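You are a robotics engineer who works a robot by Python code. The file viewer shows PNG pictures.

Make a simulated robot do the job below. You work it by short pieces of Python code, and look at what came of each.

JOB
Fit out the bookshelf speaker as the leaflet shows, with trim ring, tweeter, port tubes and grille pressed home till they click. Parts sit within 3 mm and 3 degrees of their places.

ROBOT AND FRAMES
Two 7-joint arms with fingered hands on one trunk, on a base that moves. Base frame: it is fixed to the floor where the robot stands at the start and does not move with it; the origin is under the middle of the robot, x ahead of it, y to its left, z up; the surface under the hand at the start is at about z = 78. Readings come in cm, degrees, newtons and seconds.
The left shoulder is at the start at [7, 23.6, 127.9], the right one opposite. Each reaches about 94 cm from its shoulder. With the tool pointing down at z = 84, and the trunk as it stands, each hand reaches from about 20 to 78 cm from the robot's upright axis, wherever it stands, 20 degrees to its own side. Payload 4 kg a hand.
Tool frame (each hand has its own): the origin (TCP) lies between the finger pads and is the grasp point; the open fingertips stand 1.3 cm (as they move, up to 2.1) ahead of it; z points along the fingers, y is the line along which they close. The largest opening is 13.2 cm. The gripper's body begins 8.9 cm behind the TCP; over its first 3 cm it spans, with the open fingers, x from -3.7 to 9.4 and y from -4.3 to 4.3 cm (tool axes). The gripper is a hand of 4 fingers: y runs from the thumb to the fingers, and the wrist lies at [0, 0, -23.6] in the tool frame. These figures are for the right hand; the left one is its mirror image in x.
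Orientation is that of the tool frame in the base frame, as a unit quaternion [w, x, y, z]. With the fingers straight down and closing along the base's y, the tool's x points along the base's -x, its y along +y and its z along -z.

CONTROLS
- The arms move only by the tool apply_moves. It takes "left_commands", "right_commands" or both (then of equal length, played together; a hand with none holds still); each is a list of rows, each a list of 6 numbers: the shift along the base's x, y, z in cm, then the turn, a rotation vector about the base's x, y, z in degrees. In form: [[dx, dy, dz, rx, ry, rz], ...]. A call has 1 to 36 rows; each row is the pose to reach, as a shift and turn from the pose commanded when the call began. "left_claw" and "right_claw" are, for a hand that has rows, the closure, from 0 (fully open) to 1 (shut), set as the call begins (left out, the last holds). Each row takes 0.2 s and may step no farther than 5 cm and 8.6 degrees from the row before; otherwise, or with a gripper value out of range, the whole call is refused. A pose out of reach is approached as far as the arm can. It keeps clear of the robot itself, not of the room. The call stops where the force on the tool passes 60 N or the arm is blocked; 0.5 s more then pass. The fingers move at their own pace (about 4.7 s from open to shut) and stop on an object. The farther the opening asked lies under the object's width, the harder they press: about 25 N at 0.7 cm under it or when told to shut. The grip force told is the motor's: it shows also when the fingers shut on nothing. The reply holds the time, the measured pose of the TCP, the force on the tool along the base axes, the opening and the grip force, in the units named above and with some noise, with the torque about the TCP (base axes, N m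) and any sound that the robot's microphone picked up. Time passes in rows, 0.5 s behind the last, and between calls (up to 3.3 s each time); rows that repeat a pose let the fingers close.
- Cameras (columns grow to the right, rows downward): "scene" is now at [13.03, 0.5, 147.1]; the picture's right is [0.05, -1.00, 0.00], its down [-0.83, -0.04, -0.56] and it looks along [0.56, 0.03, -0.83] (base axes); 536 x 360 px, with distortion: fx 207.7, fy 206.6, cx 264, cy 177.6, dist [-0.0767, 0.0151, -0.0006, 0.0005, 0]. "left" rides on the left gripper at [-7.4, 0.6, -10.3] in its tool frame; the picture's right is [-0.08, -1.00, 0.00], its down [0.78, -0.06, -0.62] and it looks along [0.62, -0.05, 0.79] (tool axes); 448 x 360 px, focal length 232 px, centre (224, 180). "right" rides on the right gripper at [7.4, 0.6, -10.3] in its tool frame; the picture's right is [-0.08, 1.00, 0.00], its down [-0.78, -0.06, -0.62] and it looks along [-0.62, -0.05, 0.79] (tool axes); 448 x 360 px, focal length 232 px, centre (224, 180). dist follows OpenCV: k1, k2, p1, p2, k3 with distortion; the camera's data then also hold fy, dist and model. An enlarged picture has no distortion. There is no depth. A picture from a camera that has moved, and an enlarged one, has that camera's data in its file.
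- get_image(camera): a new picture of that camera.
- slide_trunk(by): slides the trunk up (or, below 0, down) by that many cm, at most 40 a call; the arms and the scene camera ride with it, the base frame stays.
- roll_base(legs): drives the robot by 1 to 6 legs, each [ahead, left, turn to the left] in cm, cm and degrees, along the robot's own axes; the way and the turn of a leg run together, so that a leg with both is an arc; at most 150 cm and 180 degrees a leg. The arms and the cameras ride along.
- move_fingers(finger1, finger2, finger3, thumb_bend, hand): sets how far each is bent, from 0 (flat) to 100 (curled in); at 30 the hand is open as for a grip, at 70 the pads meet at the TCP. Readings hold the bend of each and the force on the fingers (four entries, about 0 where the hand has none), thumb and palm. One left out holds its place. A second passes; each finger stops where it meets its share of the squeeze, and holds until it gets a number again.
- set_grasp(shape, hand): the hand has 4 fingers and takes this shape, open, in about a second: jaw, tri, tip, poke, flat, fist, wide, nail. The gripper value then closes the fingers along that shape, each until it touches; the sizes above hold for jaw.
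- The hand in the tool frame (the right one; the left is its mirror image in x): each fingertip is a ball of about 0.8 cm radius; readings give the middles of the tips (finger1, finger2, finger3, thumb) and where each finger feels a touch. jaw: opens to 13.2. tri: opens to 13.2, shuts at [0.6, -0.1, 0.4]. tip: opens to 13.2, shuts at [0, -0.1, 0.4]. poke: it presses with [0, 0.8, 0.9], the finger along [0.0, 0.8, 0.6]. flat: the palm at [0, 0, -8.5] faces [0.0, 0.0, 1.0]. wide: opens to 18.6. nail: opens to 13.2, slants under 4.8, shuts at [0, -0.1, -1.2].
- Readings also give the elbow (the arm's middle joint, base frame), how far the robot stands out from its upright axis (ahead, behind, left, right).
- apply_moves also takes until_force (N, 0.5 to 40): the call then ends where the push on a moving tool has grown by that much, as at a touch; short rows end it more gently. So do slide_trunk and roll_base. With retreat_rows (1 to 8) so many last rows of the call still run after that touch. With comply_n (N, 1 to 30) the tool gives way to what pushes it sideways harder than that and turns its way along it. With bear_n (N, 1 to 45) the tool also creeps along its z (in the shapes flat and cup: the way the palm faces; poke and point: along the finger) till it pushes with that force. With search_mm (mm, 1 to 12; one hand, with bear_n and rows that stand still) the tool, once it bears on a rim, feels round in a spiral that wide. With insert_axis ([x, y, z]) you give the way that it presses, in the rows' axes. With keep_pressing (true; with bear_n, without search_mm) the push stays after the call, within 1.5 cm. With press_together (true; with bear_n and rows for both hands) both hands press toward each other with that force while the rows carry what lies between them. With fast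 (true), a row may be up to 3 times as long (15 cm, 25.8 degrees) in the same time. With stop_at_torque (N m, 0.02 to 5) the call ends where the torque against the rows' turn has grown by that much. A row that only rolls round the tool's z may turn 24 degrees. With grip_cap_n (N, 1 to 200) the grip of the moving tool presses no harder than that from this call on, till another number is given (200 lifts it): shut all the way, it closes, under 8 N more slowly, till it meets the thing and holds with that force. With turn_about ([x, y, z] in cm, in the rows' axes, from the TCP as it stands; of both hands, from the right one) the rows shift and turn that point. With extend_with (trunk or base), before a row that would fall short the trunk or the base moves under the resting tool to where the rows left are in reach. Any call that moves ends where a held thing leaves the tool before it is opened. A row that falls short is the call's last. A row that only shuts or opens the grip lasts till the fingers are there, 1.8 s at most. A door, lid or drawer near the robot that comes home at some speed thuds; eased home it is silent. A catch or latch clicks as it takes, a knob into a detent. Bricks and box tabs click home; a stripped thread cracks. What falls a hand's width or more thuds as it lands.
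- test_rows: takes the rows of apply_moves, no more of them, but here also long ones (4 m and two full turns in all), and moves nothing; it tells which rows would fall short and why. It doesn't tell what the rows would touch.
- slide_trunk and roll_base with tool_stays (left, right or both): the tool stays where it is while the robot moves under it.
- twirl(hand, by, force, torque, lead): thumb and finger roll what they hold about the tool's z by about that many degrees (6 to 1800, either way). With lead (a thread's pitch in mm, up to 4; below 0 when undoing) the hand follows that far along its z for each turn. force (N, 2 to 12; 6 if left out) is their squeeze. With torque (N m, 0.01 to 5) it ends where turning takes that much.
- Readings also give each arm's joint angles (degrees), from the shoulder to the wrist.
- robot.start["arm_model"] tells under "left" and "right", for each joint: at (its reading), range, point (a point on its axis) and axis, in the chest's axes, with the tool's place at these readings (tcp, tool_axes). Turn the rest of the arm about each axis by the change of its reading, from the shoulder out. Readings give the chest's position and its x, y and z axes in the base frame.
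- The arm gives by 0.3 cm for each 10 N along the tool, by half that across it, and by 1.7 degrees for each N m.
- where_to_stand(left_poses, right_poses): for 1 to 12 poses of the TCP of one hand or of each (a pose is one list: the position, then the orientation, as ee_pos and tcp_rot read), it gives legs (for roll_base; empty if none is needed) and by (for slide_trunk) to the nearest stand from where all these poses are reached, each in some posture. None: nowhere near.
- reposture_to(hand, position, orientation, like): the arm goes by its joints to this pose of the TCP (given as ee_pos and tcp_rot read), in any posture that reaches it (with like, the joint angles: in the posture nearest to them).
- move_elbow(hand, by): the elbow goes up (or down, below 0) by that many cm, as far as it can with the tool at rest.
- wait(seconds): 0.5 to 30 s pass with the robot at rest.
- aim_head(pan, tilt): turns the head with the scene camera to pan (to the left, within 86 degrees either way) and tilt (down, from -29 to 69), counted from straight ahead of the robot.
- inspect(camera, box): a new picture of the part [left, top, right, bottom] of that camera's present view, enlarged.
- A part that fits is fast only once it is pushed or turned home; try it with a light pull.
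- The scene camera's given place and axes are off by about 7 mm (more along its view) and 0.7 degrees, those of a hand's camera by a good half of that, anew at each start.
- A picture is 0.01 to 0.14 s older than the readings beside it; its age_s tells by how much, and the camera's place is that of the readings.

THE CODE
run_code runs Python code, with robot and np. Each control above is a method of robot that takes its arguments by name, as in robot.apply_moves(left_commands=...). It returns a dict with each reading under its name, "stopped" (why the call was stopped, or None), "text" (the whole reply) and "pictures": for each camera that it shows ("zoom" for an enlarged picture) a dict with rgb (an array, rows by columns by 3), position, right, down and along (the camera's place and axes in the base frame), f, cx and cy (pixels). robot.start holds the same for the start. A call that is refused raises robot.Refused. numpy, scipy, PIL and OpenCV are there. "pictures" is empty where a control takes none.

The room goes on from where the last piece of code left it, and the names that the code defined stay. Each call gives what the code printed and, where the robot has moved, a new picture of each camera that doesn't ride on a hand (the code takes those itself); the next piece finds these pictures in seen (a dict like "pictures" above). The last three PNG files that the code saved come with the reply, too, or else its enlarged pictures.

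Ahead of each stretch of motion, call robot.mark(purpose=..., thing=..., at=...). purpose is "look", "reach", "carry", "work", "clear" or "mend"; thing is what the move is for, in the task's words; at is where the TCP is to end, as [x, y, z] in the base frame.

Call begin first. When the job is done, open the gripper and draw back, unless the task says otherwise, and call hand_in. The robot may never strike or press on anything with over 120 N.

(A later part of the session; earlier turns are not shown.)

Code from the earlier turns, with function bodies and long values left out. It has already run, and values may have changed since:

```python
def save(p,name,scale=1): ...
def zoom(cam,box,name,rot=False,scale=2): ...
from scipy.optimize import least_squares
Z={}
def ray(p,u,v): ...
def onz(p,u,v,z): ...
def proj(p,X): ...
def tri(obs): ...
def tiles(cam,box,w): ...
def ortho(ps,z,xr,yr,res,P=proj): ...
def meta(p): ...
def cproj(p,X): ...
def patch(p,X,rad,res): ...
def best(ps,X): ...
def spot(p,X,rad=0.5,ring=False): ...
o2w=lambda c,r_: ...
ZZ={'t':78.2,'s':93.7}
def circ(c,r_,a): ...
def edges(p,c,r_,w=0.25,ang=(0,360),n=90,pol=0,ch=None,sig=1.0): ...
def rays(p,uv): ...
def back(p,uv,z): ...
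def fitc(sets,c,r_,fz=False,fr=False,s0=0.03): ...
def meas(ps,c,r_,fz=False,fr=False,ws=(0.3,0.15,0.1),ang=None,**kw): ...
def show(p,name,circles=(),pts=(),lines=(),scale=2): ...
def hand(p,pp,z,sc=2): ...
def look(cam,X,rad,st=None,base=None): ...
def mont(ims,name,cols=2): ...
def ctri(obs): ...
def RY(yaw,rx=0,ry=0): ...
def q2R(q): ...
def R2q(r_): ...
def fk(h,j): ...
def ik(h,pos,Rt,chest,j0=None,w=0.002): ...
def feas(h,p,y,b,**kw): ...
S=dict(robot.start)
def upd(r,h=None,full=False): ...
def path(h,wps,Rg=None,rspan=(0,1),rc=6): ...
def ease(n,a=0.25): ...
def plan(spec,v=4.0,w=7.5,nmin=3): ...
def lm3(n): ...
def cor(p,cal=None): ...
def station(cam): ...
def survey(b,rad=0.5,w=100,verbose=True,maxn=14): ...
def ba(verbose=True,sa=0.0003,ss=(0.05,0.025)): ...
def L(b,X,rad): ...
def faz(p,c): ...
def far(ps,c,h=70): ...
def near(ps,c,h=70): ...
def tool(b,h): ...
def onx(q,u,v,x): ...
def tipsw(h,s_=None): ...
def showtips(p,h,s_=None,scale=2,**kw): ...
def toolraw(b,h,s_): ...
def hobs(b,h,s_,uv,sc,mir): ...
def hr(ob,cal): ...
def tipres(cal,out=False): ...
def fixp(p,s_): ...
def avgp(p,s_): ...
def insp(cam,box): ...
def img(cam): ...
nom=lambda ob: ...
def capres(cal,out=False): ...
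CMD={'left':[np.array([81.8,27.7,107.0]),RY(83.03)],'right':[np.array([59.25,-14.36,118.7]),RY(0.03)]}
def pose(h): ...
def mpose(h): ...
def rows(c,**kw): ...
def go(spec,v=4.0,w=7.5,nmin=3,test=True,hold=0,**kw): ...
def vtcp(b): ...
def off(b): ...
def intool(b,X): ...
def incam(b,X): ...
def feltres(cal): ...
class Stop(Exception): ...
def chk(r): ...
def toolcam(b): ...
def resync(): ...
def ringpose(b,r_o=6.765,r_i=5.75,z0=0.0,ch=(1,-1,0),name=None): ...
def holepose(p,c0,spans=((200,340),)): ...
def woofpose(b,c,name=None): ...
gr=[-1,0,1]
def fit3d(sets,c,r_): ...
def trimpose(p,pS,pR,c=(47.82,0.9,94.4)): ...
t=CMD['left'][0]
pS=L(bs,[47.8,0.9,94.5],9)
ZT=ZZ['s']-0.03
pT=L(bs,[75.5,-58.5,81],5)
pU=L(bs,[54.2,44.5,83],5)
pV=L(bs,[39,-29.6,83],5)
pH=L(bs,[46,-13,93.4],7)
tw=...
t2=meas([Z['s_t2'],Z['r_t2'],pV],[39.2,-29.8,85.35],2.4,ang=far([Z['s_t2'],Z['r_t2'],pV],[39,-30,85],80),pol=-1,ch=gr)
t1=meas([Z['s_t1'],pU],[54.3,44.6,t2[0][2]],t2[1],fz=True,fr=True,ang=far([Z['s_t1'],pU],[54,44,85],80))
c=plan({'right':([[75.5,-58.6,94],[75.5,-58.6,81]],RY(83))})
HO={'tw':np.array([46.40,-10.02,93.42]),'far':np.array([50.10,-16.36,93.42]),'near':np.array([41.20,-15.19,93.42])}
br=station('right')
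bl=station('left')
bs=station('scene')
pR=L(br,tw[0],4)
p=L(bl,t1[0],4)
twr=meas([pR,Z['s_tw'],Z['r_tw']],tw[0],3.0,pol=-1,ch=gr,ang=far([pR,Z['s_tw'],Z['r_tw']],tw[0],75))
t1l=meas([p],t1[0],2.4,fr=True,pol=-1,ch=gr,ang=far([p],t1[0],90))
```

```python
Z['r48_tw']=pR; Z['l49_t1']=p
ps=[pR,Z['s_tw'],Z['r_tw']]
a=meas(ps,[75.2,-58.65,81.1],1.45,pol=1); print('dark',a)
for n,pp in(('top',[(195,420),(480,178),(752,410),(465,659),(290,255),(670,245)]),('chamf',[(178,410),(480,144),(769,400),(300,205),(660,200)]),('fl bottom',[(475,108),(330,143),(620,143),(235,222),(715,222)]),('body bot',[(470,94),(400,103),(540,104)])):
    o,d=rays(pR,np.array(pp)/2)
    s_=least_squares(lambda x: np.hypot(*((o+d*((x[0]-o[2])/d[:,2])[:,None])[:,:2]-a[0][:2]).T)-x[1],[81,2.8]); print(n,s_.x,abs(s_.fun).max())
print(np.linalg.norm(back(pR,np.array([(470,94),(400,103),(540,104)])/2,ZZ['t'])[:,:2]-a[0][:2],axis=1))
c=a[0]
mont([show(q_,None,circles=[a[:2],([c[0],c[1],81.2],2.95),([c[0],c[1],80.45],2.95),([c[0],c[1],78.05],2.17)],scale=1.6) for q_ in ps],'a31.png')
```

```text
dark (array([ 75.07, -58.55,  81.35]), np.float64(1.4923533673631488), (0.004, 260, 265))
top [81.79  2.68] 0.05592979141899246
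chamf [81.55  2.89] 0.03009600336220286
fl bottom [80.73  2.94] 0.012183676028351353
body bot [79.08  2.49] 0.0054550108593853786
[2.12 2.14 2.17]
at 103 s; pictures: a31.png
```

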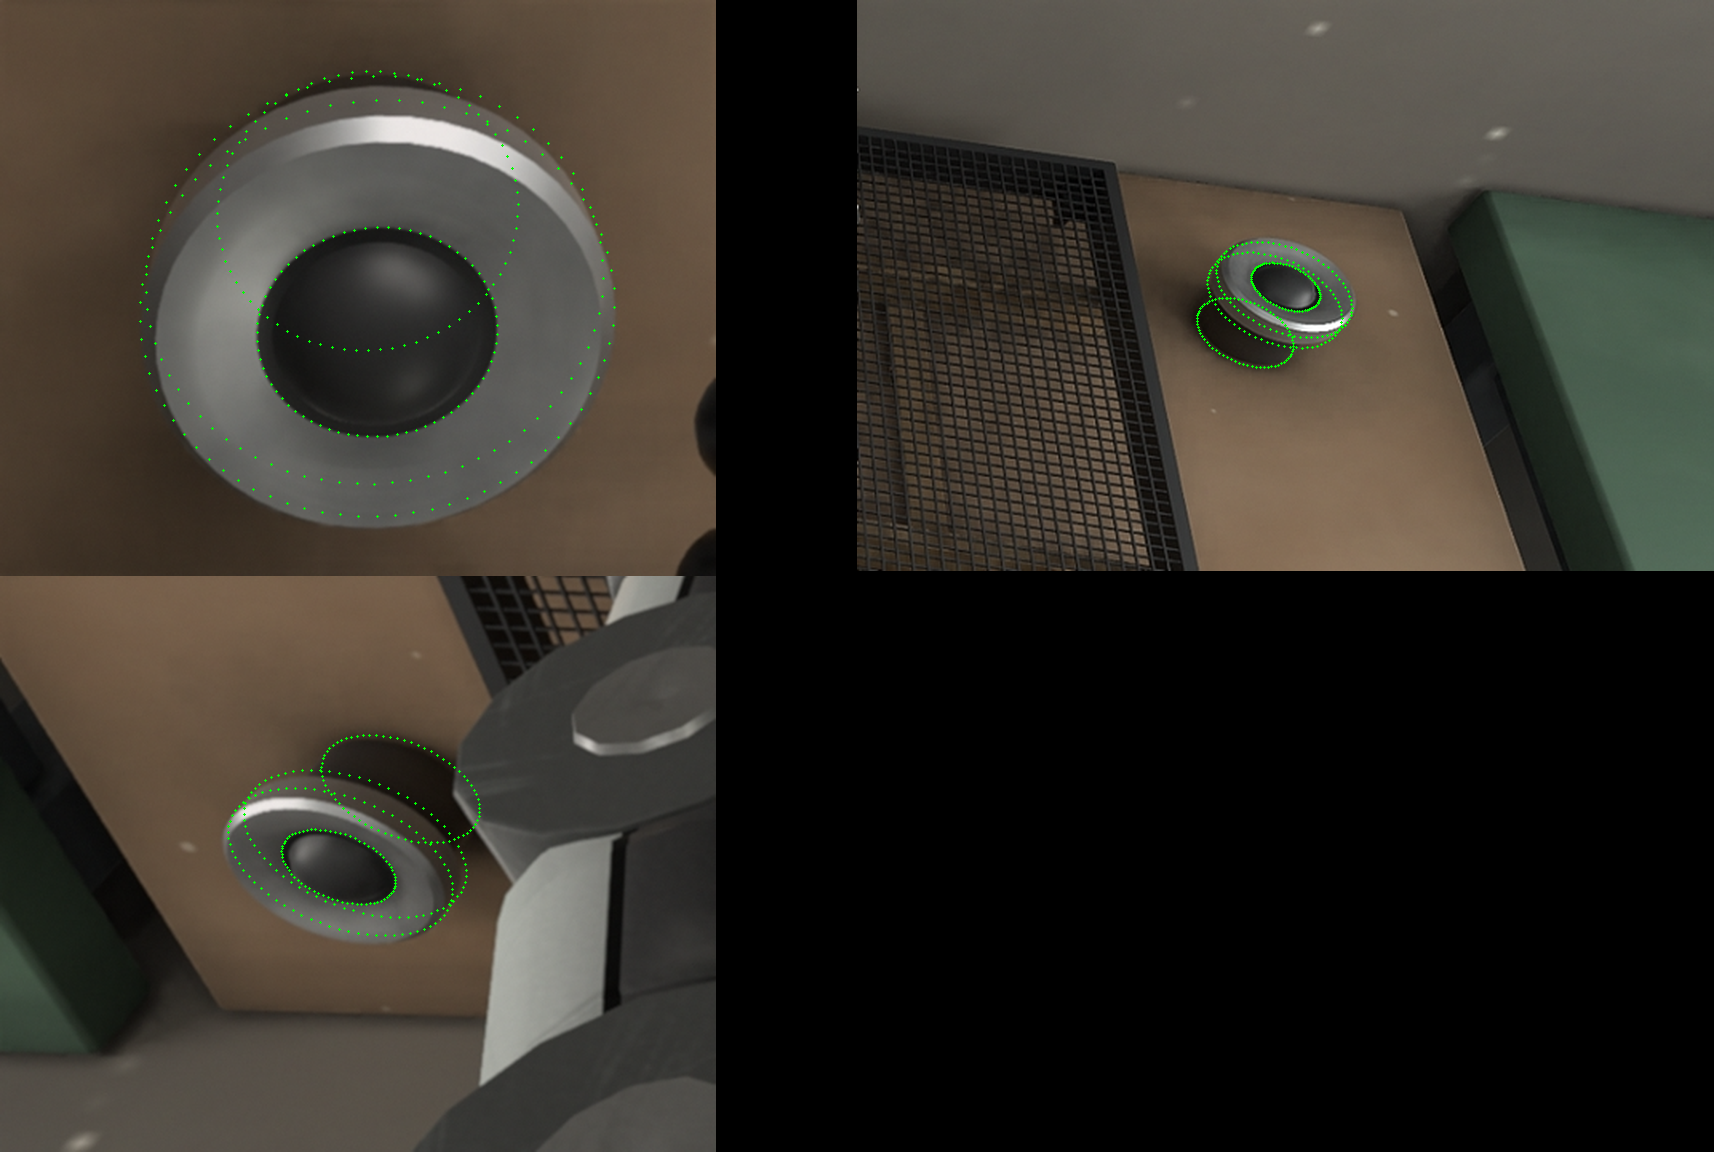

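```python
def shutoff(yaw): return -RY(yaw).apply([0,-0.05,0])
tr=np.array([75.07,-58.55,81.25])+off(br)+shutoff(83); tl=np.array([54.33,44.56,83.3])+off(bl)+shutoff(40)
chk(go({'left':([tl+[0,0,3.5],tl],None),'right':([tr+[0,0,2],tr],None)},v=1.5,until_force=4))
r=rows({'left_commands':[[0]*6]*3,'right_commands':[[0]*6]*3},left_claw=1,right_claw=1,grip_cap_n=12)
br=station('right'); bl=station('left')
pR=L(br,[75.07,-58.55,81.3],4.5); p=L(bl,[54.33,44.56,84],4.5)
a=meas([pR],[75.07,-58.55,81.35],1.492,fr=True,pol=1); print('tw',a,intool(br,a[0]),fit3d([(pR,edges(pR,a[0],1.492,0.1,pol=1))],a[0],1.492))
b=meas([p],[54.33,44.56,85.33],2.4,fr=True,ang=far([p],[54.33,44.56,85.33],120)); print('tube',b,intool(bl,b[0]))
mont([show(pR,None,circles=[a[:2]]),show(p,None,circles=[b[:2]])],'a32.png')
```

```text
t 105.7 stopped: None {"left joints allow a turn about the tool's z of": [40.0, -300.0], "right joints allow a turn about the tool's z of": [250.0, -120.0]}
  left pos [54.35, 44.4, 83.28] yaw,rx,ry [39.99 -0.04  0.11] F [0.2, -0.3, 0.3] T [-0.03, -0.01, -0.03] w 6.58 g 0.0
    bend [51.0, 50.0, 50.0, 50.0] ff [0.1, 0.0, 0.0, 0.0, 0.1, 0.0] tips [[-2.31, 4.02, 0.52], [0.09, 4.0, 0.52], [2.33, 4.03, 0.57], [-0.05, -4.29, 0.45]] j [  95.   74. -121.   84.  -63.    4. -130.]
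  right pos [74.98, -58.39, 81.24] yaw,rx,ry [82.78  0.16 -0.01] F [-0.9, 0.4, 0.4] T [0.0, 0.02, 0.03] w 7.68 g 0.1
    bend [47.0, 47.0, 47.0, 47.0] ff [0.1, 0.0, 0.0, 0.0, 0.1, 0.0] tips [[2.34, 4.63, 0.55], [-0.02, 4.62, 0.45], [-2.3, 4.57, 0.48], [-0.02, -4.85, 0.44]] j [  83.   29. -128.   30.  -60.   31.  -71.]
   cmd [54.36 44.52 83.49] meas-cmd [-0.01 -0.12 -0.21]
   cmd [ 74.72 -58.51  81.35] meas-cmd [ 0.26  0.12 -0.11]
t 109.1 stopped: None {'left_mean force': [-0.09, 0.0, 0.17], 'left_touch': [[-1.78, 0.71, 0.59], [-0.14, 1.81, 0.44], [1.7, 0.21, 0.38], [0.02, -1.85, 0.41]], 'right_mean force': [0.06, 0.1, -0.04], 'right_touch': [[1.93, 2.1, 0.5], [0.0, 2.62, 0.52], [-1.85, 1.94, 0.51], [-0.02, -3.0, 0.36]], "left joints allow a turn about the tool's z of": [40.0, -300.0], "right joints allow a turn about the tool's z of": [250.0, -120.0]}
  left pos [54.36, 44.39, 83.29] yaw,rx,ry [39.99 -0.04  0.11] F [-0.3, -0.6, 0.4] T [0.02, 0.02, 0.01] w 1.99 g 7.6
    bend [69.0, 60.0, 72.0, 60.0] ff [4.4, 3.4, 1.7, 0.0, 7.4, 0.1] tips [[-2.33, 0.86, 0.52], [0.09, 2.39, 0.57], [2.29, 0.33, 0.44], [0.02, -2.49, 0.29]] j [  95.   74. -121.   84.  -63.    4. -130.]
  right pos [74.98, -58.51, 81.19] yaw,rx,ry [82.78  0.16 -0.01] F [0.2, 0.0, -0.7] T [-0.02, 0.06, 0.0] w 4.8 g 11.9
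    bend [60.0, 55.0, 60.0, 53.0] ff [3.5, 3.9, 3.9, 0.0, 11.1, 0.1] tips [[2.31, 2.44, 0.47], [-0.02, 3.29, 0.46], [-2.3, 2.46, 0.48], [0.07, -3.7, 0.29]] j [  83.   29. -128.   30.  -60.   31.  -71.]
   cmd [54.36 44.52 83.49] meas-cmd [-0.   -0.13 -0.2 ]
   cmd [ 74.72 -58.51  81.35] meas-cmd [ 0.26  0.   -0.16]
tw (array([ 75.16, -58.53,  81.32]), 1.492, (0.004, 90, 90)) [-0.04 -0.16 -0.15] (array([ 75.16, -58.52,  81.31]), array([-0.56, -0.05]), 0.001)
tube (array([54.39, 44.52, 85.24]), 2.4, (0.018, 50, 71)) [-0.17  0.05 -1.91]
at 109 s; pictures: scene, a32.png
```

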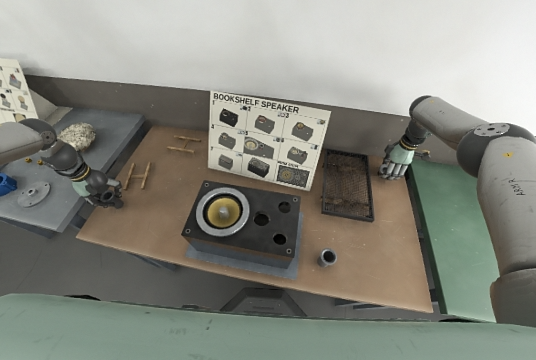

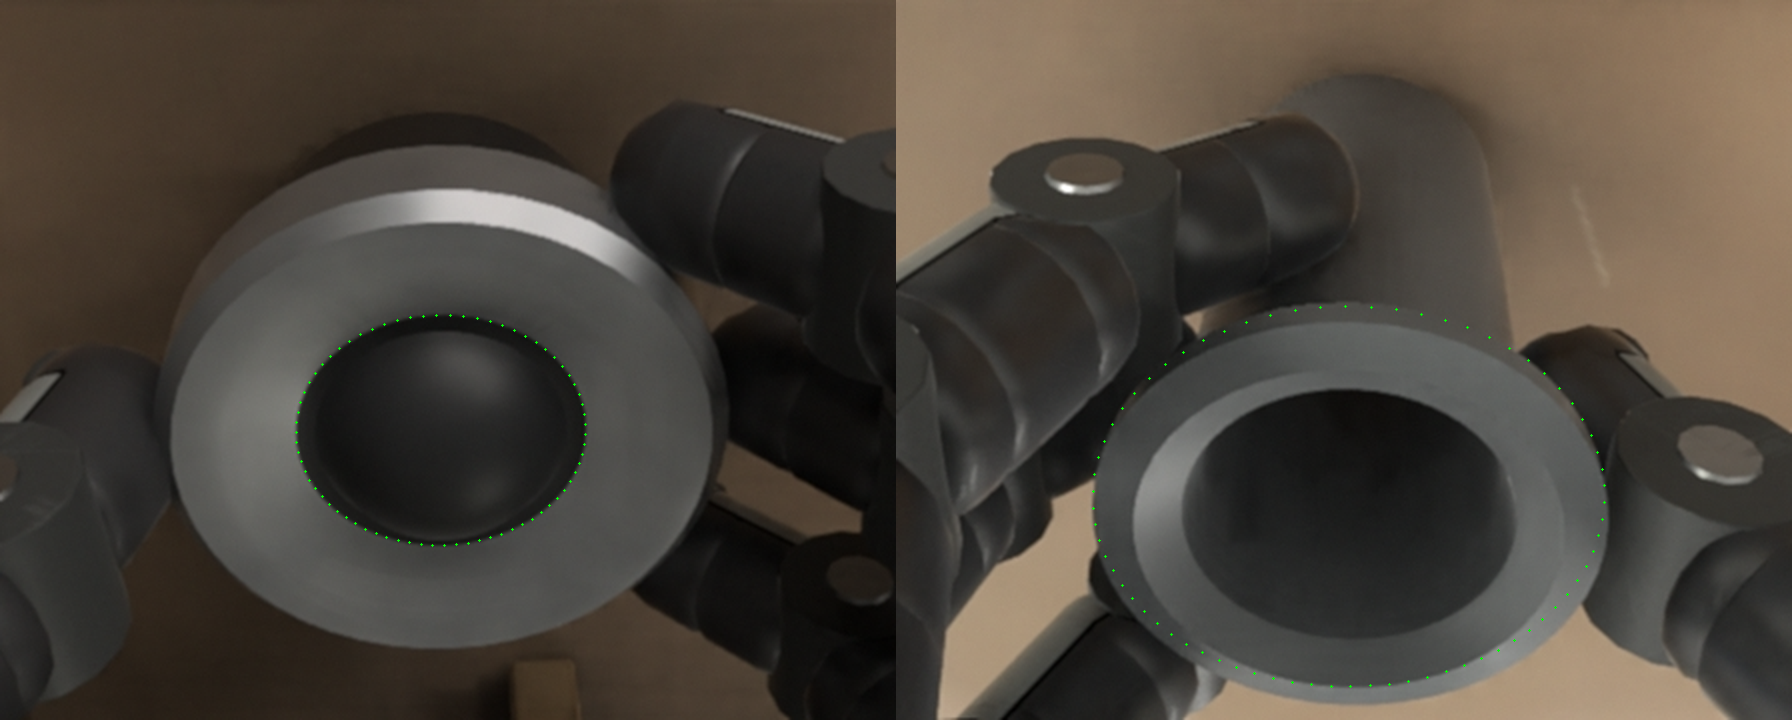

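```python
robot.mark(purpose='carry',thing='tweeter',at=[46.3,-10.0,95.0])
xy=HO['tw'][:2]-RY(83).apply([-0.04,-0.18,0])[:2]+[-0.1,0.03]; cr=CMD['right'][0]; cl=CMD['left'][0]
chk(go({'right':([[cr[0],cr[1],91],[56,-26,100],[xy[0],xy[1],100],[xy[0],xy[1],97.6]],RY(83)),'left':([[cl[0],cl[1],94],[48,19,102]],RY(83),(0.15,1))},v=3.5))
br=station('right'); survey(br); bl=station('left'); survey(bl); bs=station('scene'); survey(bs); en=ba(False)
t,Rt=vtcp(br); c=t+Rt.apply([-0.04,-0.18,-0.15]); pR=L(br,c-[0,0,1.5],4.5); p=L(bl,c-[0,0,1.5],5); pS=L(bs,c-[0,0,1.5],6)
a=meas([pR],c,1.492,fr=True,pol=1); f3=fit3d([(pR,edges(pR,a[0],1.492,0.1,pol=1))],a[0],1.492); print('tw',a,intool(br,a[0]),f3); c=f3[0]
mont([show(q_,None,circles=[(c,1.492),(c-[0,0,3.3],2.15),(HO['tw'],2.25)],scale=s_) for q_,s_ in((pR,2),(pS,1.67),(p,2))],'a33.png')
```

```text
t 115.2 stopped: None {'left_touch': [[-1.81, 0.78, 0.48], [-0.13, 1.83, 0.45], [1.65, 0.12, 0.43], [0.01, -1.76, 0.4]], 'right_touch': [[1.91, 1.93, 0.49], [-0.03, 2.71, 0.56], [-1.94, 2.0, 0.54], [-0.08, -3.1, 0.32]], "left joints allow a turn about the tool's z of": [140.0, -200.0], "right joints allow a turn about the tool's z of": [140.0, -210.0]}
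  right pos [46.32, -10.11, 97.64] yaw,rx,ry [82.78  0.16 -0.01] F [-0.4, -0.8, -1.4] T [0.02, -0.03, 0.0] w 4.77 g 11.8
    bend [60.0, 55.0, 60.0, 53.0] ff [3.7, 3.8, 3.7, 0.0, 11.1, 0.1] tips [[2.31, 2.44, 0.47], [-0.02, 3.29, 0.46], [-2.3, 2.46, 0.48], [0.07, -3.7, 0.29]] j [ 109.    7. -106.  120.  -68.   10.   29.]
  left pos [47.97, 18.98, 101.88] yaw,rx,ry [82.71 -0.15  0.17] F [-0.5, -0.5, 0.2] T [-0.03, 0.02, -0.01] w 2.03 g 8.9
    bend [69.0, 60.0, 72.0, 60.0] ff [4.3, 4.1, 1.5, 0.0, 7.4, 0.0] tips [[-2.3, 0.89, 0.52], [0.0, 2.38, 0.55], [2.28, 0.25, 0.41], [0.02, -2.49, 0.29]] j [ 129.   64. -125.  134.  -79.   12.  -31.]
   cmd [ 46.12 -10.01  97.6 ] meas-cmd [ 0.2  -0.1   0.04]
   cmd [ 48.  19. 102.] meas-cmd [-0.03 -0.02 -0.12]
right53 3 of 3 median offset [ 0.01 -0.23] [('NL', [0.07, -0.23]), ('FL', [0.01, -0.18])]
left54 11 of 11 median offset [ 0.02 -0.03] [('FR', [-0.1, -0.18]), ('NL', [-0.06, -0.03]), ('NR', [-0.15, -0.12])]
scene55 34 of 34 median offset [0.   0.01] [('FL', [0.01, -0.0]), ('NR', [0.0, -0.01]), ('NL', [0.01, -0.01])]
tw (array([46.49, -9.95, 97.73]), 1.492, (0.003, 90, 90)) [-0.05 -0.16 -0.14] (array([46.49, -9.95, 97.73]), array([-0.58,  0.08]), 0.001)
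at 115 s; pictures: scene, a33.png
```

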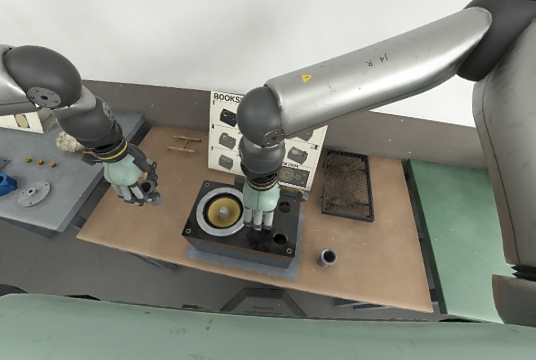

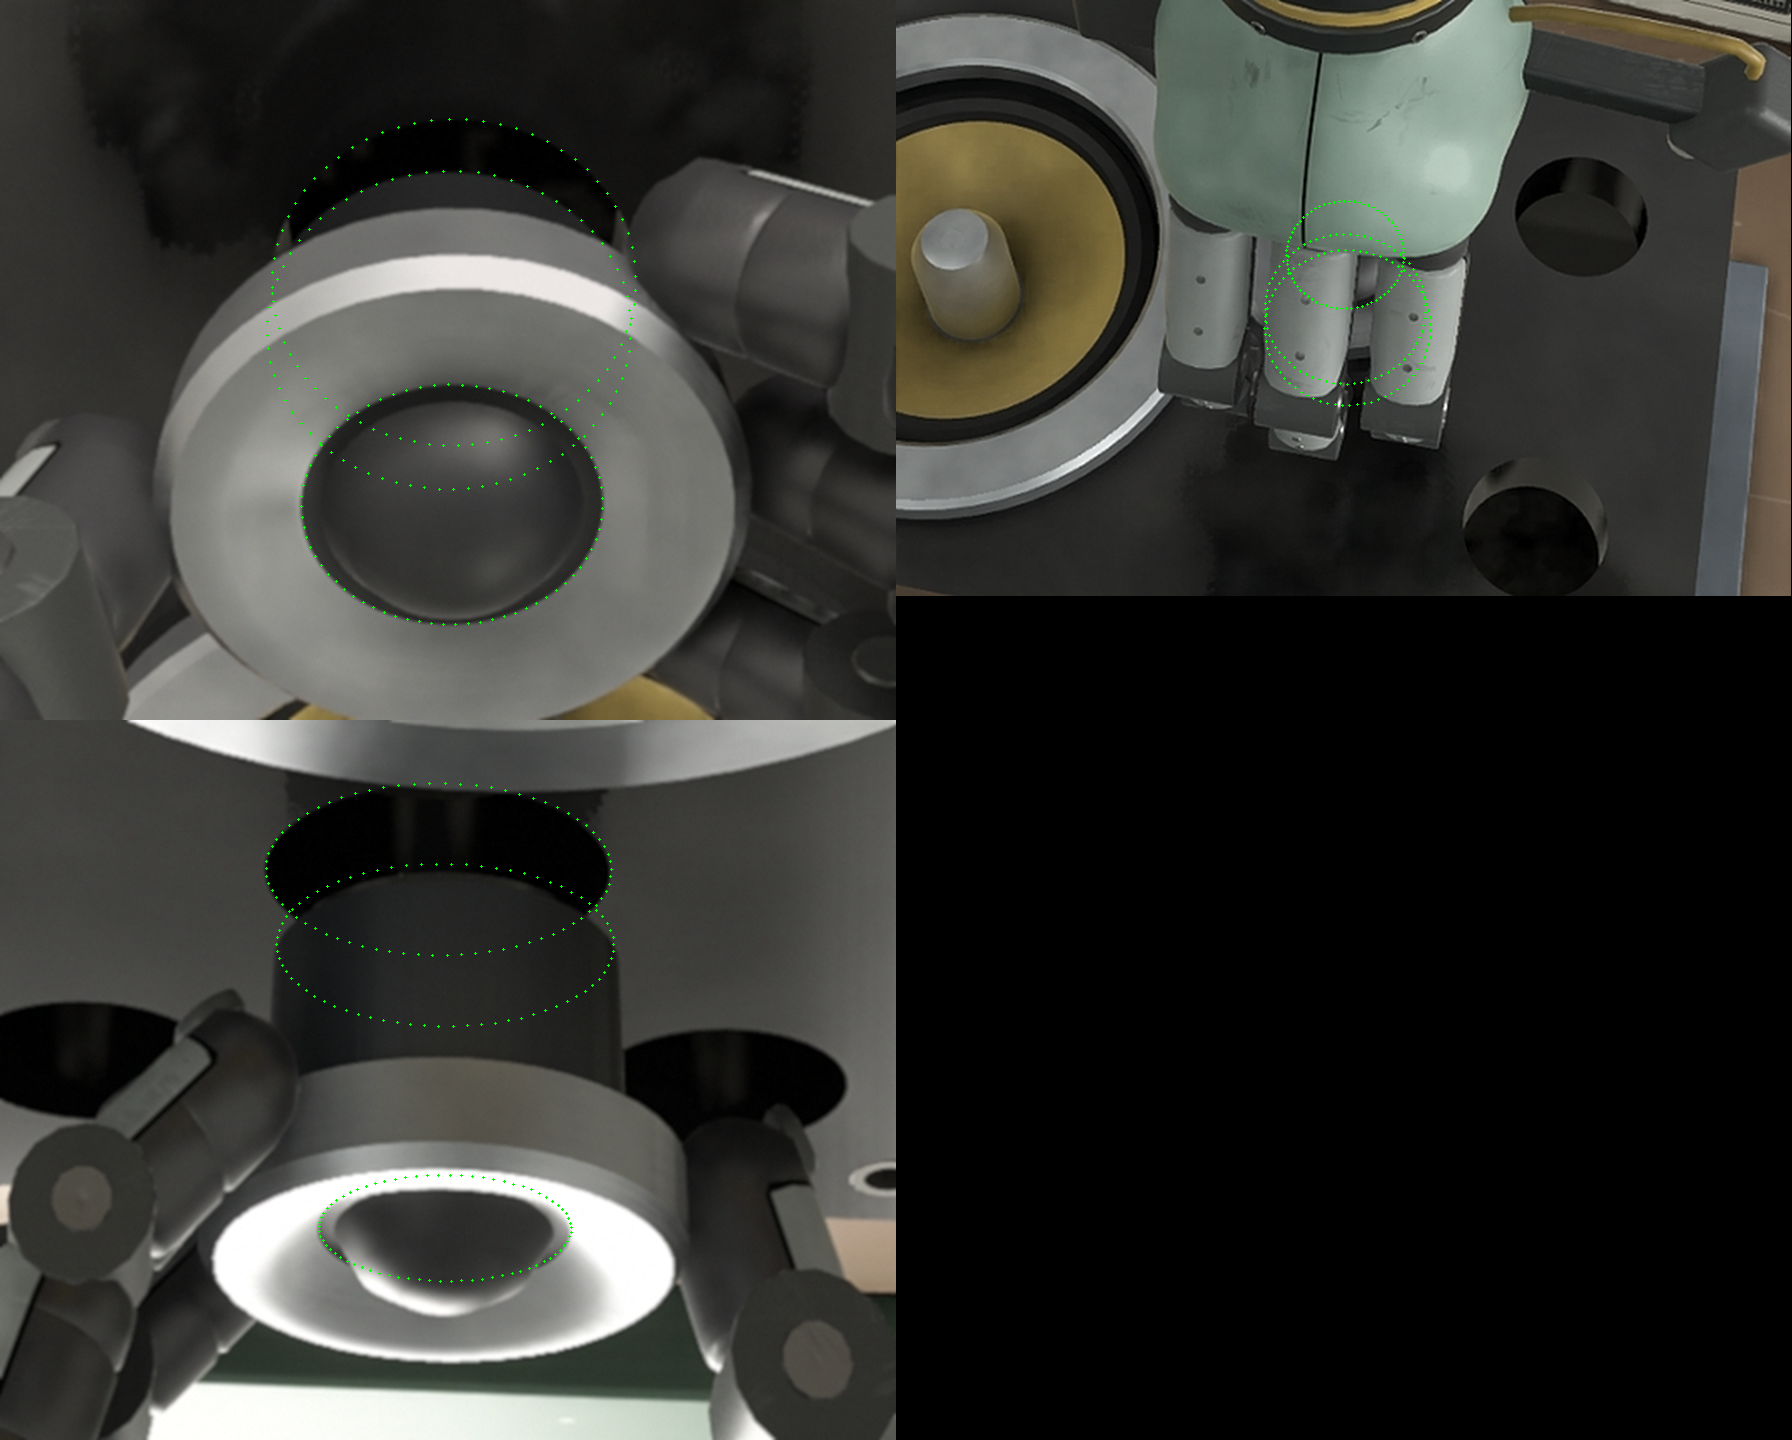

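```python
t=CMD['right'][0]+[-0.11,-0.06,0]; zo=off(br)[2]
r=go({'right':([[t[0],t[1],97.1],[t[0],t[1],95.1+zo]],None)},v=0.5,until_force=4)
chk(r)
r=rows({'right_commands':[[0]*6]},right_claw=0.5)
br=station('right'); c=HO['tw']+[0,0,0.8]; pR=L(br,c,4.5); p=L(bl,c,5)
a=meas([pR],c,1.492,fr=True,pol=1,ws=(0.6,0.3,0.1)); f3=fit3d([(pR,edges(pR,a[0],1.492,0.1,pol=1))],a[0],1.492); print('tw',a,f3)
mont([show(q_,None,circles=[(a[0],1.492)],scale=s_) for q_,s_ in((pR,2),(p,2))],'a34.png')
```

```text
t 117.0 stopped: None {'left_touch': [[-1.83, 0.73, 0.48], [-0.04, 1.85, 0.48], [1.63, 0.2, 0.38], [0.03, -1.82, 0.39]], 'right_touch': [[1.91, 2.03, 0.51], [0.0, 2.73, 0.53], [-1.93, 1.98, 0.53], [-0.1, -3.12, 0.29]], "right joints allow a turn about the tool's z of": [140.0, -210.0]}
  right pos [46.26, -10.04, 95.16] yaw,rx,ry [82.78  0.16 -0.01] F [-0.6, -0.3, -1.6] T [-0.02, -0.03, -0.02] w 4.77 g 11.2
    bend [60.0, 55.0, 60.0, 53.0] ff [3.7, 3.9, 3.8, 0.0, 11.0, 0.0] tips [[2.31, 2.44, 0.47], [-0.02, 3.29, 0.46], [-2.3, 2.46, 0.48], [0.07, -3.7, 0.29]] j [ 107.    6. -109.  119.  -67.    6.   28.]
   cmd [ 46.01 -10.07  95.11] meas-cmd [0.25 0.03 0.05]
t 118.6 stopped: None {'left_mean force': [-0.02, 0.07, -0.29], 'left_touch': [[-1.89, 0.75, 0.43], [-0.1, 1.82, 0.46], [1.55, 0.23, 0.39], [0.08, -1.76, 0.42]], 'right_mean force': [-0.19, 0.02, -0.69], "right joints allow a turn about the tool's z of": [140.0, -210.0]}
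  right pos [46.25, -9.98, 95.14] yaw,rx,ry [82.78  0.16 -0.01] F [-0.3, 0.1, -0.5] T [0.0, -0.04, 0.01] w 6.62 g 0.1
    bend [50.0, 50.0, 50.0, 50.0] ff [0.0, 0.0, 0.0, 0.1, 0.0, 0.0] tips [[2.25, 4.02, 0.47], [0.02, 4.11, 0.51], [-2.32, 3.95, 0.49], [0.02, -4.44, 0.39]] j [ 107.    6. -109.  119.  -68.    6.   28.]
   cmd [ 46.01 -10.07  95.11] meas-cmd [0.24 0.09 0.03]
tw (array([46.47, -9.97, 94.2 ]), 1.492, (0.001, 90, 90)) (array([46.47, -9.97, 94.2 ]), array([0.04, 0.06]), 0.001)
at 119 s; pictures: scene, a34.png
```

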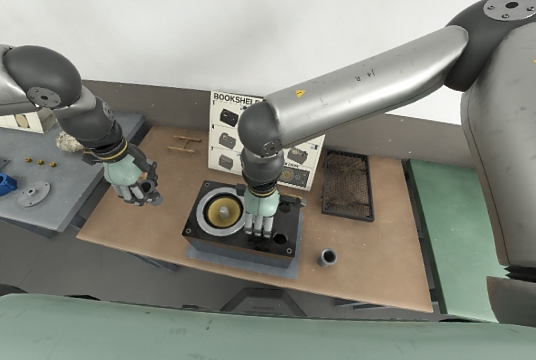

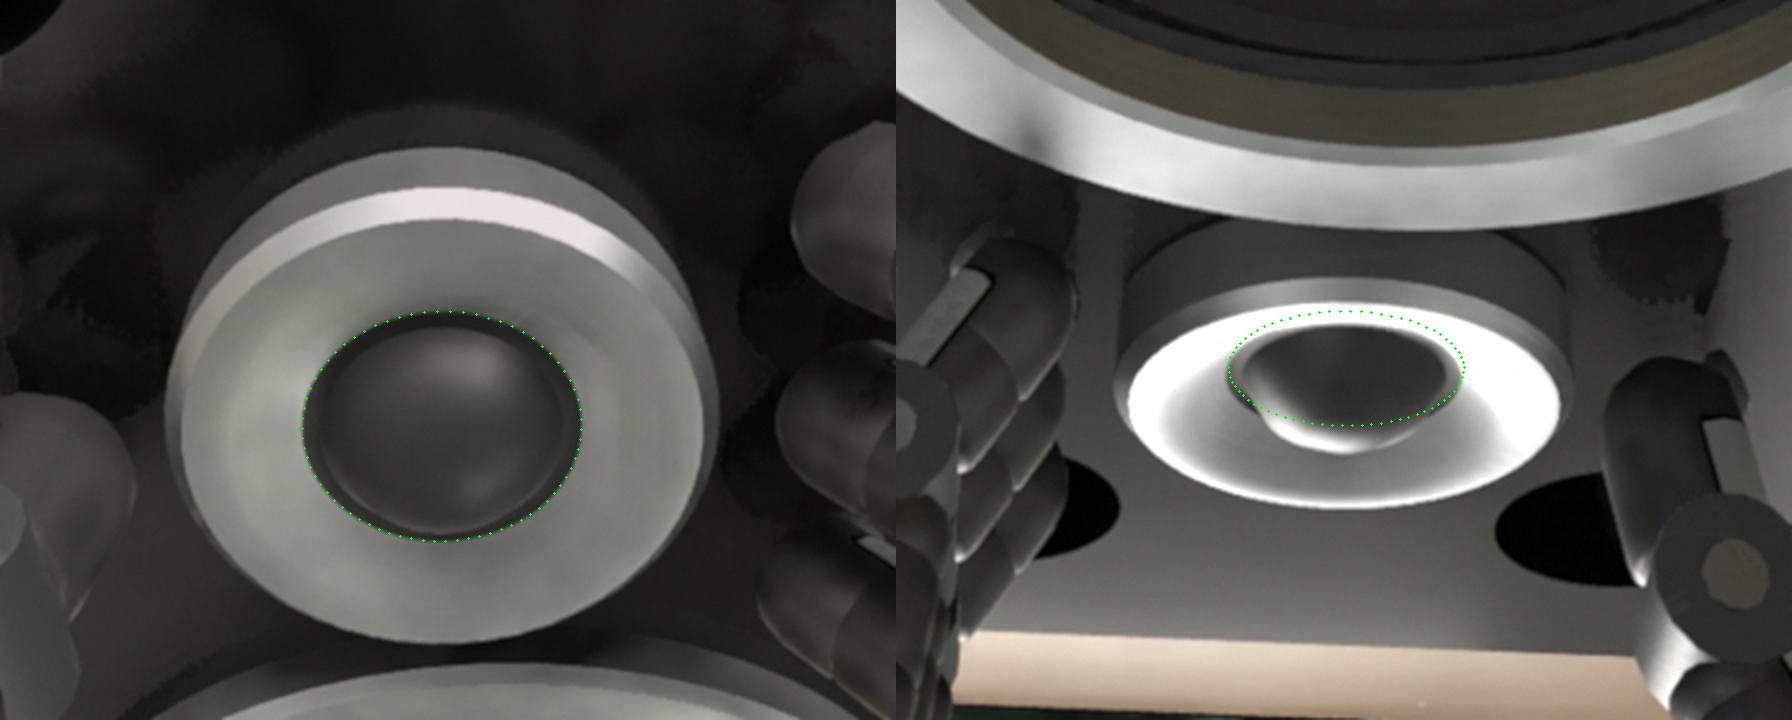

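```python
robot.mark(purpose='work',thing='tweeter',at=[46.3,-10.0,95.9])
chk(rows({'right_commands':[[0,0,0.7,0,0,0],[0,0,1.35,0,0,0]]}))
chk(rows({'right_commands':[[0]*6]},right_claw=0.775))
r=rows({'right_commands':[[0,0,-0.2*(i+1),0,0,0] for i in range(13)]},until_force=30); print(r.get('heard'))
br=station('right'); c=HO['tw']+[0,0,0.7]; pR=L(br,c,4.5); p=L(bl,c,5)
a=meas([pR],c,1.492,fr=True,pol=1); f3=fit3d([(pR,edges(pR,a[0],1.492,0.1,pol=1))],a[0],1.492); print('tw',a,f3)
mont([show(q_,None,circles=[(a[0],1.492)],scale=s_) for q_,s_ in((pR,2),(p,2))],'a35.png')
```

```text
t 119.5 stopped: None {'left_touch': [[-1.79, 0.78, 0.54], [-0.13, 1.8, 0.51], [1.73, 0.21, 0.4], [-0.01, -1.86, 0.39]], "right joints allow a turn about the tool's z of": [140.0, -210.0]}
  right pos [46.29, -10.12, 96.33] yaw,rx,ry [82.78  0.08 -0.09] F [-0.5, 0.5, -0.1] T [-0.01, -0.05, -0.02] w 6.63 g 0.1
    bend [50.0, 50.0, 50.0, 50.0] ff [0.0, 0.0, 0.0, 0.0, 0.0, 0.0] tips [[2.31, 4.11, 0.52], [0.02, 4.11, 0.51], [-2.31, 4.09, 0.5], [-0.01, -4.29, 0.25]] j [ 108.    7. -107.  119.  -68.    8.   29.]
   cmd [ 46.01 -10.07  96.46] meas-cmd [ 0.28 -0.05 -0.13]
t 121.2 stopped: None {'left_mean force': [-0.02, -0.03, -0.43], 'left_touch': [[-1.83, 0.7, 0.5], [-0.12, 1.8, 0.52], [1.56, 0.25, 0.36], [-0.05, -1.81, 0.36]], 'right_mean force': [-0.05, 0.02, -0.01], "right joints allow a turn about the tool's z of": [140.0, -210.0]}
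  right pos [46.3, -10.15, 96.37] yaw,rx,ry [82.78  0.16 -0.01] F [-0.3, 0.3, 0.3] T [-0.01, -0.01, -0.01] w 2.87 g 0.1
    bend [62.0, 62.0, 62.0, 62.0] ff [0.1, 0.0, 0.0, 0.0, 0.0, 0.1] tips [[2.28, 2.19, 0.59], [-0.05, 2.15, 0.54], [-2.34, 2.17, 0.45], [0.01, -2.22, 0.3]] j [ 108.    7. -107.  119.  -68.    8.   29.]
   cmd [ 46.01 -10.07  96.46] meas-cmd [ 0.29 -0.08 -0.09]
t 123.7 stopped: stopped in row 10 (right hand): the force on the tool changed by as much as was asked; the commanded pose now lies on the row's line, as far along as the tool got {'left_touch': [[-1.82, 0.69, 0.46], [-0.15, 1.81, 0.57], [1.67, 0.3, 0.51], [-0.03, -1.8, 0.48]], 'right_touch': [None, [0.08, 1.96, 1.3], [-1.83, 1.75, 1.43], None], "right joints allow a turn about the tool's z of": [140.0, -210.0], 'heard': 'snap', 'stopped in row 10 (right hand)': "the force on the tool changed by as much as was asked; the commanded pose now lies on the row's line, as far along as the tool got"}
  right pos [46.1, -10.04, 95.77] yaw,rx,ry [82.94  0.22 -0.42] F [-1.0, 1.0, 2.7] T [0.0, 0.03, 0.0] w 2.62 g 7.3
    bend [63.0, 63.0, 64.0, 63.0] ff [0.3, 1.9, 0.7, 0.0, 0.1, 0.1] tips [[2.27, 2.04, 0.44], [0.03, 2.17, 0.33], [-2.26, 1.94, 0.37], [0.03, -1.79, 0.16]] j [ 107.    6. -108.  119.  -68.    7.   29.]
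   (planned end [ 46.01 -10.07  93.86] )
   cmd [ 46.01 -10.07  95.77] meas-cmd [0.09 0.03 0.  ]
snap
tw (array([ 46.36, -10.02,  94.08]), 1.492, (0.001, 81, 87)) (array([ 46.36, -10.01,  94.07]), array([ 0.05, -0.18]), 0.001)
at 124 s; pictures: scene, a35.png
```

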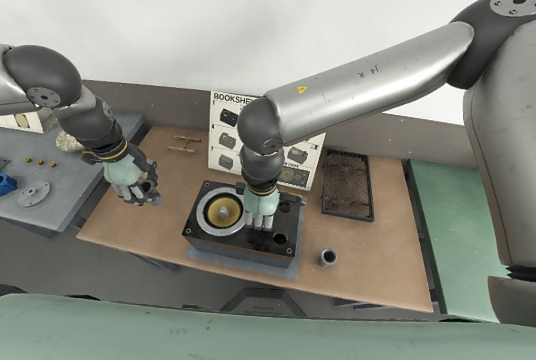

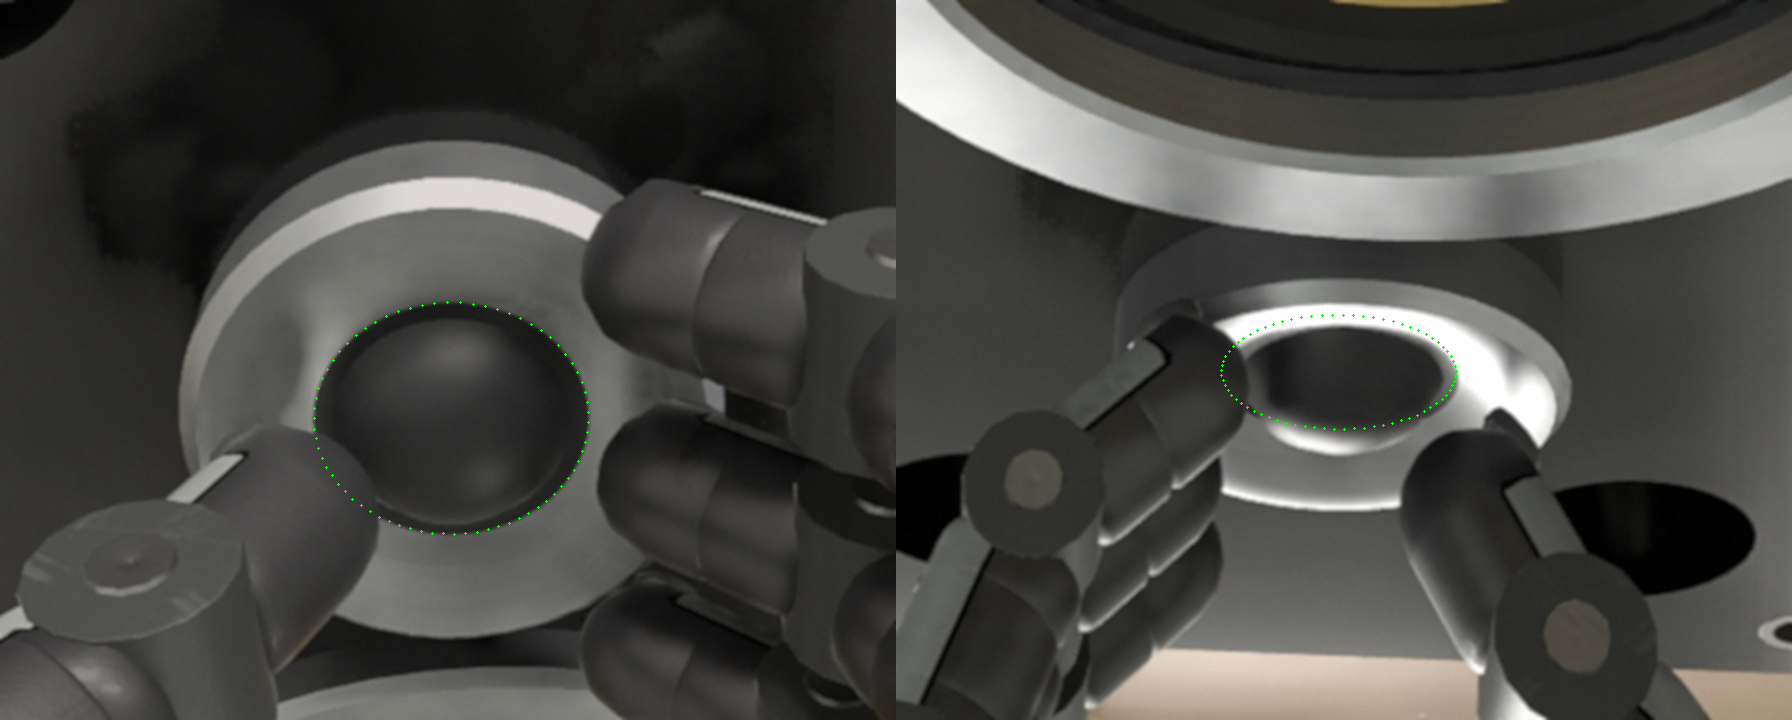

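```python
def tubepose(b,c_t,name=None):
    t,Rt=vtcp(b); c=t+Rt.apply(c_t); p=L(b,c-[0,0,3],4.6); az=faz(p,c)
    a=meas([p],c-[0,0,0.6],1.53,fr=True,pol=1,ang=[(az+110,az+250)])
    top=meas([p],c,2.4,fr=True,ang=[(az-50,az+50)],ws=(0.2,0.1))
    return p,c,a,top
# reference shape of the tube, from the picture over the standing tube
p0=Z['l49_t1']; c0=np.array([54.33,44.56,85.33]); az=faz(p0,c0)
print('mouth',meas([p0],c0,2.0,ws=(0.15,0.1),ang=[(az-70,az+70)]),'throat',meas([p0],c0-[0,0,0.5],1.6,pol=1,ang=[(az+100,az+260)],ws=(0.2,0.1),fz=True))
def axisfit(p_,pp,xy,g):
    o,d=rays(p_,np.array(pp,float)); return least_squares(lambda x: np.hypot(*((o+d*((x[0]-o[2])/d[:,2])[:,None])[:,:2]-xy).T)-x[1],g).x
print('throat',axisfit(p0,(np.array([(1184,395),(1342,256),(1502,395),(1342,535),(1230,298),(1455,298)])-[896,0])/2,c0[:2],[85,1.6]))
print('mouth',axisfit(p0,(np.array([(1141,400),(1546,400),(1342,582),(1200,530),(1485,530)])-[896,0])/2,c0[:2],[85,2]))
print('bottom',np.linalg.norm(back(p0,(np.array([(1340,10),(1270,28),(1410,30),(1222,68),(1452,75)])-[896,0])/2,78.05)[:,:2]-c0[:2],axis=1))
robot.mark(purpose='carry',thing='port tube',at=[50.1,-16.4,95.2])
xy=HO['far'][:2]-RY(83).apply([-0.17,0.03,0])[:2]; cr=CMD['right'][0]
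spec={'right':([[cr[0],cr[1]-1,99],[44,-29,98],[38.95,-29.8,91],[38.95,-29.8,88.2]],RY(83)),'left':([[xy[0],xy[1],102],[xy[0],xy[1],100]],RY(83))}
c=plan(spec,3.2); print(len(c['left_commands']),robot.test_rows(**c)['text'])
```

```text
numpy/_core/fromnumeric.py:3860: RuntimeWarning: Mean of empty slice.
  return _methods._mean(a, axis=axis, dtype=dtype,
numpy/_core/_methods.py:144: RuntimeWarning: invalid value encountered in scalar divide
  ret = ret.dtype.type(ret / rcount)
mouth (array([59.66, 50.13, 98.38]), np.float64(1.4474136905831868e-06), (nan, 0, 0)) throat (array([54.21, 44.44, 84.83]), np.float64(1.6102108978304852), (0.003, 90, 90))
throat [85.14  1.59]
mouth [85.44  1.99]
bottom [1.75 1.75 1.79 1.81 1.8 ]
15 right hand would fall short: row 11, 12 (row 11: joint 4, 5 at its end (1 is at the shoulder); short by 0.5 cm and 0.0 degrees; another posture of the arm reaches the last pose; with extend_with the robot looks for a place from which the rows are in reach)
left fingertips at the last pose, as now bent (base frame): [[49.5, -14.2, 99.3], [47.7, -16.3, 99.3], [49.4, -18.8, 99.3], [52.6, -16.9, 99.5]]
right fingertips at the last pose, as now bent (base frame): [[36.8, -31.8, 87.8], [37.0, -29.6, 87.8], [37.5, -27.3, 87.8], [40.9, -30.0, 88.0]]
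at 124 s; pictures: scene
```

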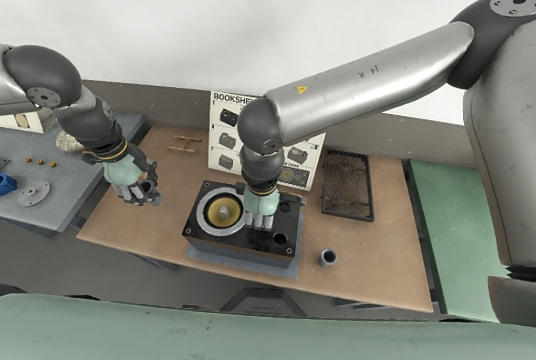

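```python
spec={'right':([[cr[0],cr[1]-1,99],[46,-29,97.5],[41.5,-29.8,89.3],[39.3,-29.8,87.6]],RY(83)),'left':([[xy[0],xy[1],102],[xy[0],xy[1],100]],RY(83))}
c=plan(spec,3.0); print(len(c['left_commands']),robot.test_rows(**c)['text'].split('\n')[0])
ext=[[38.9,-29.8,86],[38.9,-29.8,83.3],[39.5,-29.8,86.5],[41.5,-29,90],[44,-28,94],[44.5,-27,98],[44.5,-25,101],[43,-20,101.5],[41,-15.2,101.5],[41,-15.2,95]]
print(robot.test_rows(right_commands=c['right_commands']+[[float(v) for v in np.r_[np.array(e)-cr,0,0,0]] for e in ext])['text'].split('\n')[0])
chk(go(spec,v=3.0,right_claw=0.5))
br=station('right'); survey(br); bl=station('left'); survey(bl); bs=station('scene'); survey(bs); en=ba(False)
t,Rt=vtcp(bl); c=t+Rt.apply([-0.17,0.03,-2.0]); p=L(bl,c-[0,0,3.5],5.2); pS=L(bs,c-[0,0,6],6); pR=L(br,[39.11,-29.85,84],4); print(t,c,vtcp(br)[0],off(br))
mont([show(q_,None,circles=[(c,2.4),(c-[0,0,7.3],1.75),(HO['far'],1.85),([39.11,-29.85,85.35],2.4)],scale=s_) for q_,s_ in((p,2),(pS,1.67),(pR,2),(br,2))],'a36.png')
```

```text
16 every row is in reach
every row is in reach
t 128.1 stopped: None {'left_touch': [[-1.77, 0.71, 0.6], [-0.15, 1.76, 0.5], [1.63, 0.23, 0.57], [0.0, -1.79, 0.37]], "left joints allow a turn about the tool's z of": [190.0, -160.0], "right joints allow a turn about the tool's z of": [150.0, -190.0]}
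  right pos [39.53, -29.85, 87.75] yaw,rx,ry [82.94  0.07 -0.25] F [-0.5, -0.3, 0.6] T [-0.01, -0.01, 0.0] w 6.5 g 0.0
    bend [50.0, 50.0, 50.0, 50.0] ff [0.1, 0.0, 0.0, 0.0, 0.1, 0.0] tips [[2.29, 4.12, 0.58], [0.03, 4.11, 0.46], [-2.25, 4.05, 0.5], [-0.02, -4.23, 0.28]] j [  98.   38. -123.  142.  -67.  -18.   16.]
  left pos [50.17, -16.55, 99.95] yaw,rx,ry [82.62 -0.14  0.33] F [0.5, 0.9, -0.3] T [0.01, -0.02, -0.03] w 1.97 g 7.5
    bend [69.0, 60.0, 72.0, 60.0] ff [3.7, 3.8, 1.4, 0.1, 7.6, 0.0] tips [[-2.3, 0.92, 0.57], [0.0, 2.38, 0.55], [2.36, 0.41, 0.54], [0.02, -2.49, 0.29]] j [ 113.    3. -108.  110.  -67.   16.    9.]
   cmd [ 39.3 -29.8  87.6] meas-cmd [ 0.23 -0.05  0.15]
   cmd [ 50.11 -16.53 100.  ] meas-cmd [ 0.06 -0.02 -0.05]
right58 6 of 6 median offset [0.06 0.04] []
left59 4 of 4 median offset [0.04 0.03] [('FR', [0.1, 0.05]), ('NR', [0.06, 0.04])]
scene60 28 of 28 median offset [-0.  0.] [('FL', [0.02, -0.0]), ('NR', [0.02, -0.01]), ('NL', [0.01, -0.01])]
[ 50.07 -16.53  99.94] [ 50.07 -16.35 101.94] [ 39.51 -29.87  87.7 ] [-0.21  0.07 -0.1 ]
at 128 s; pictures: scene, a36.png
```

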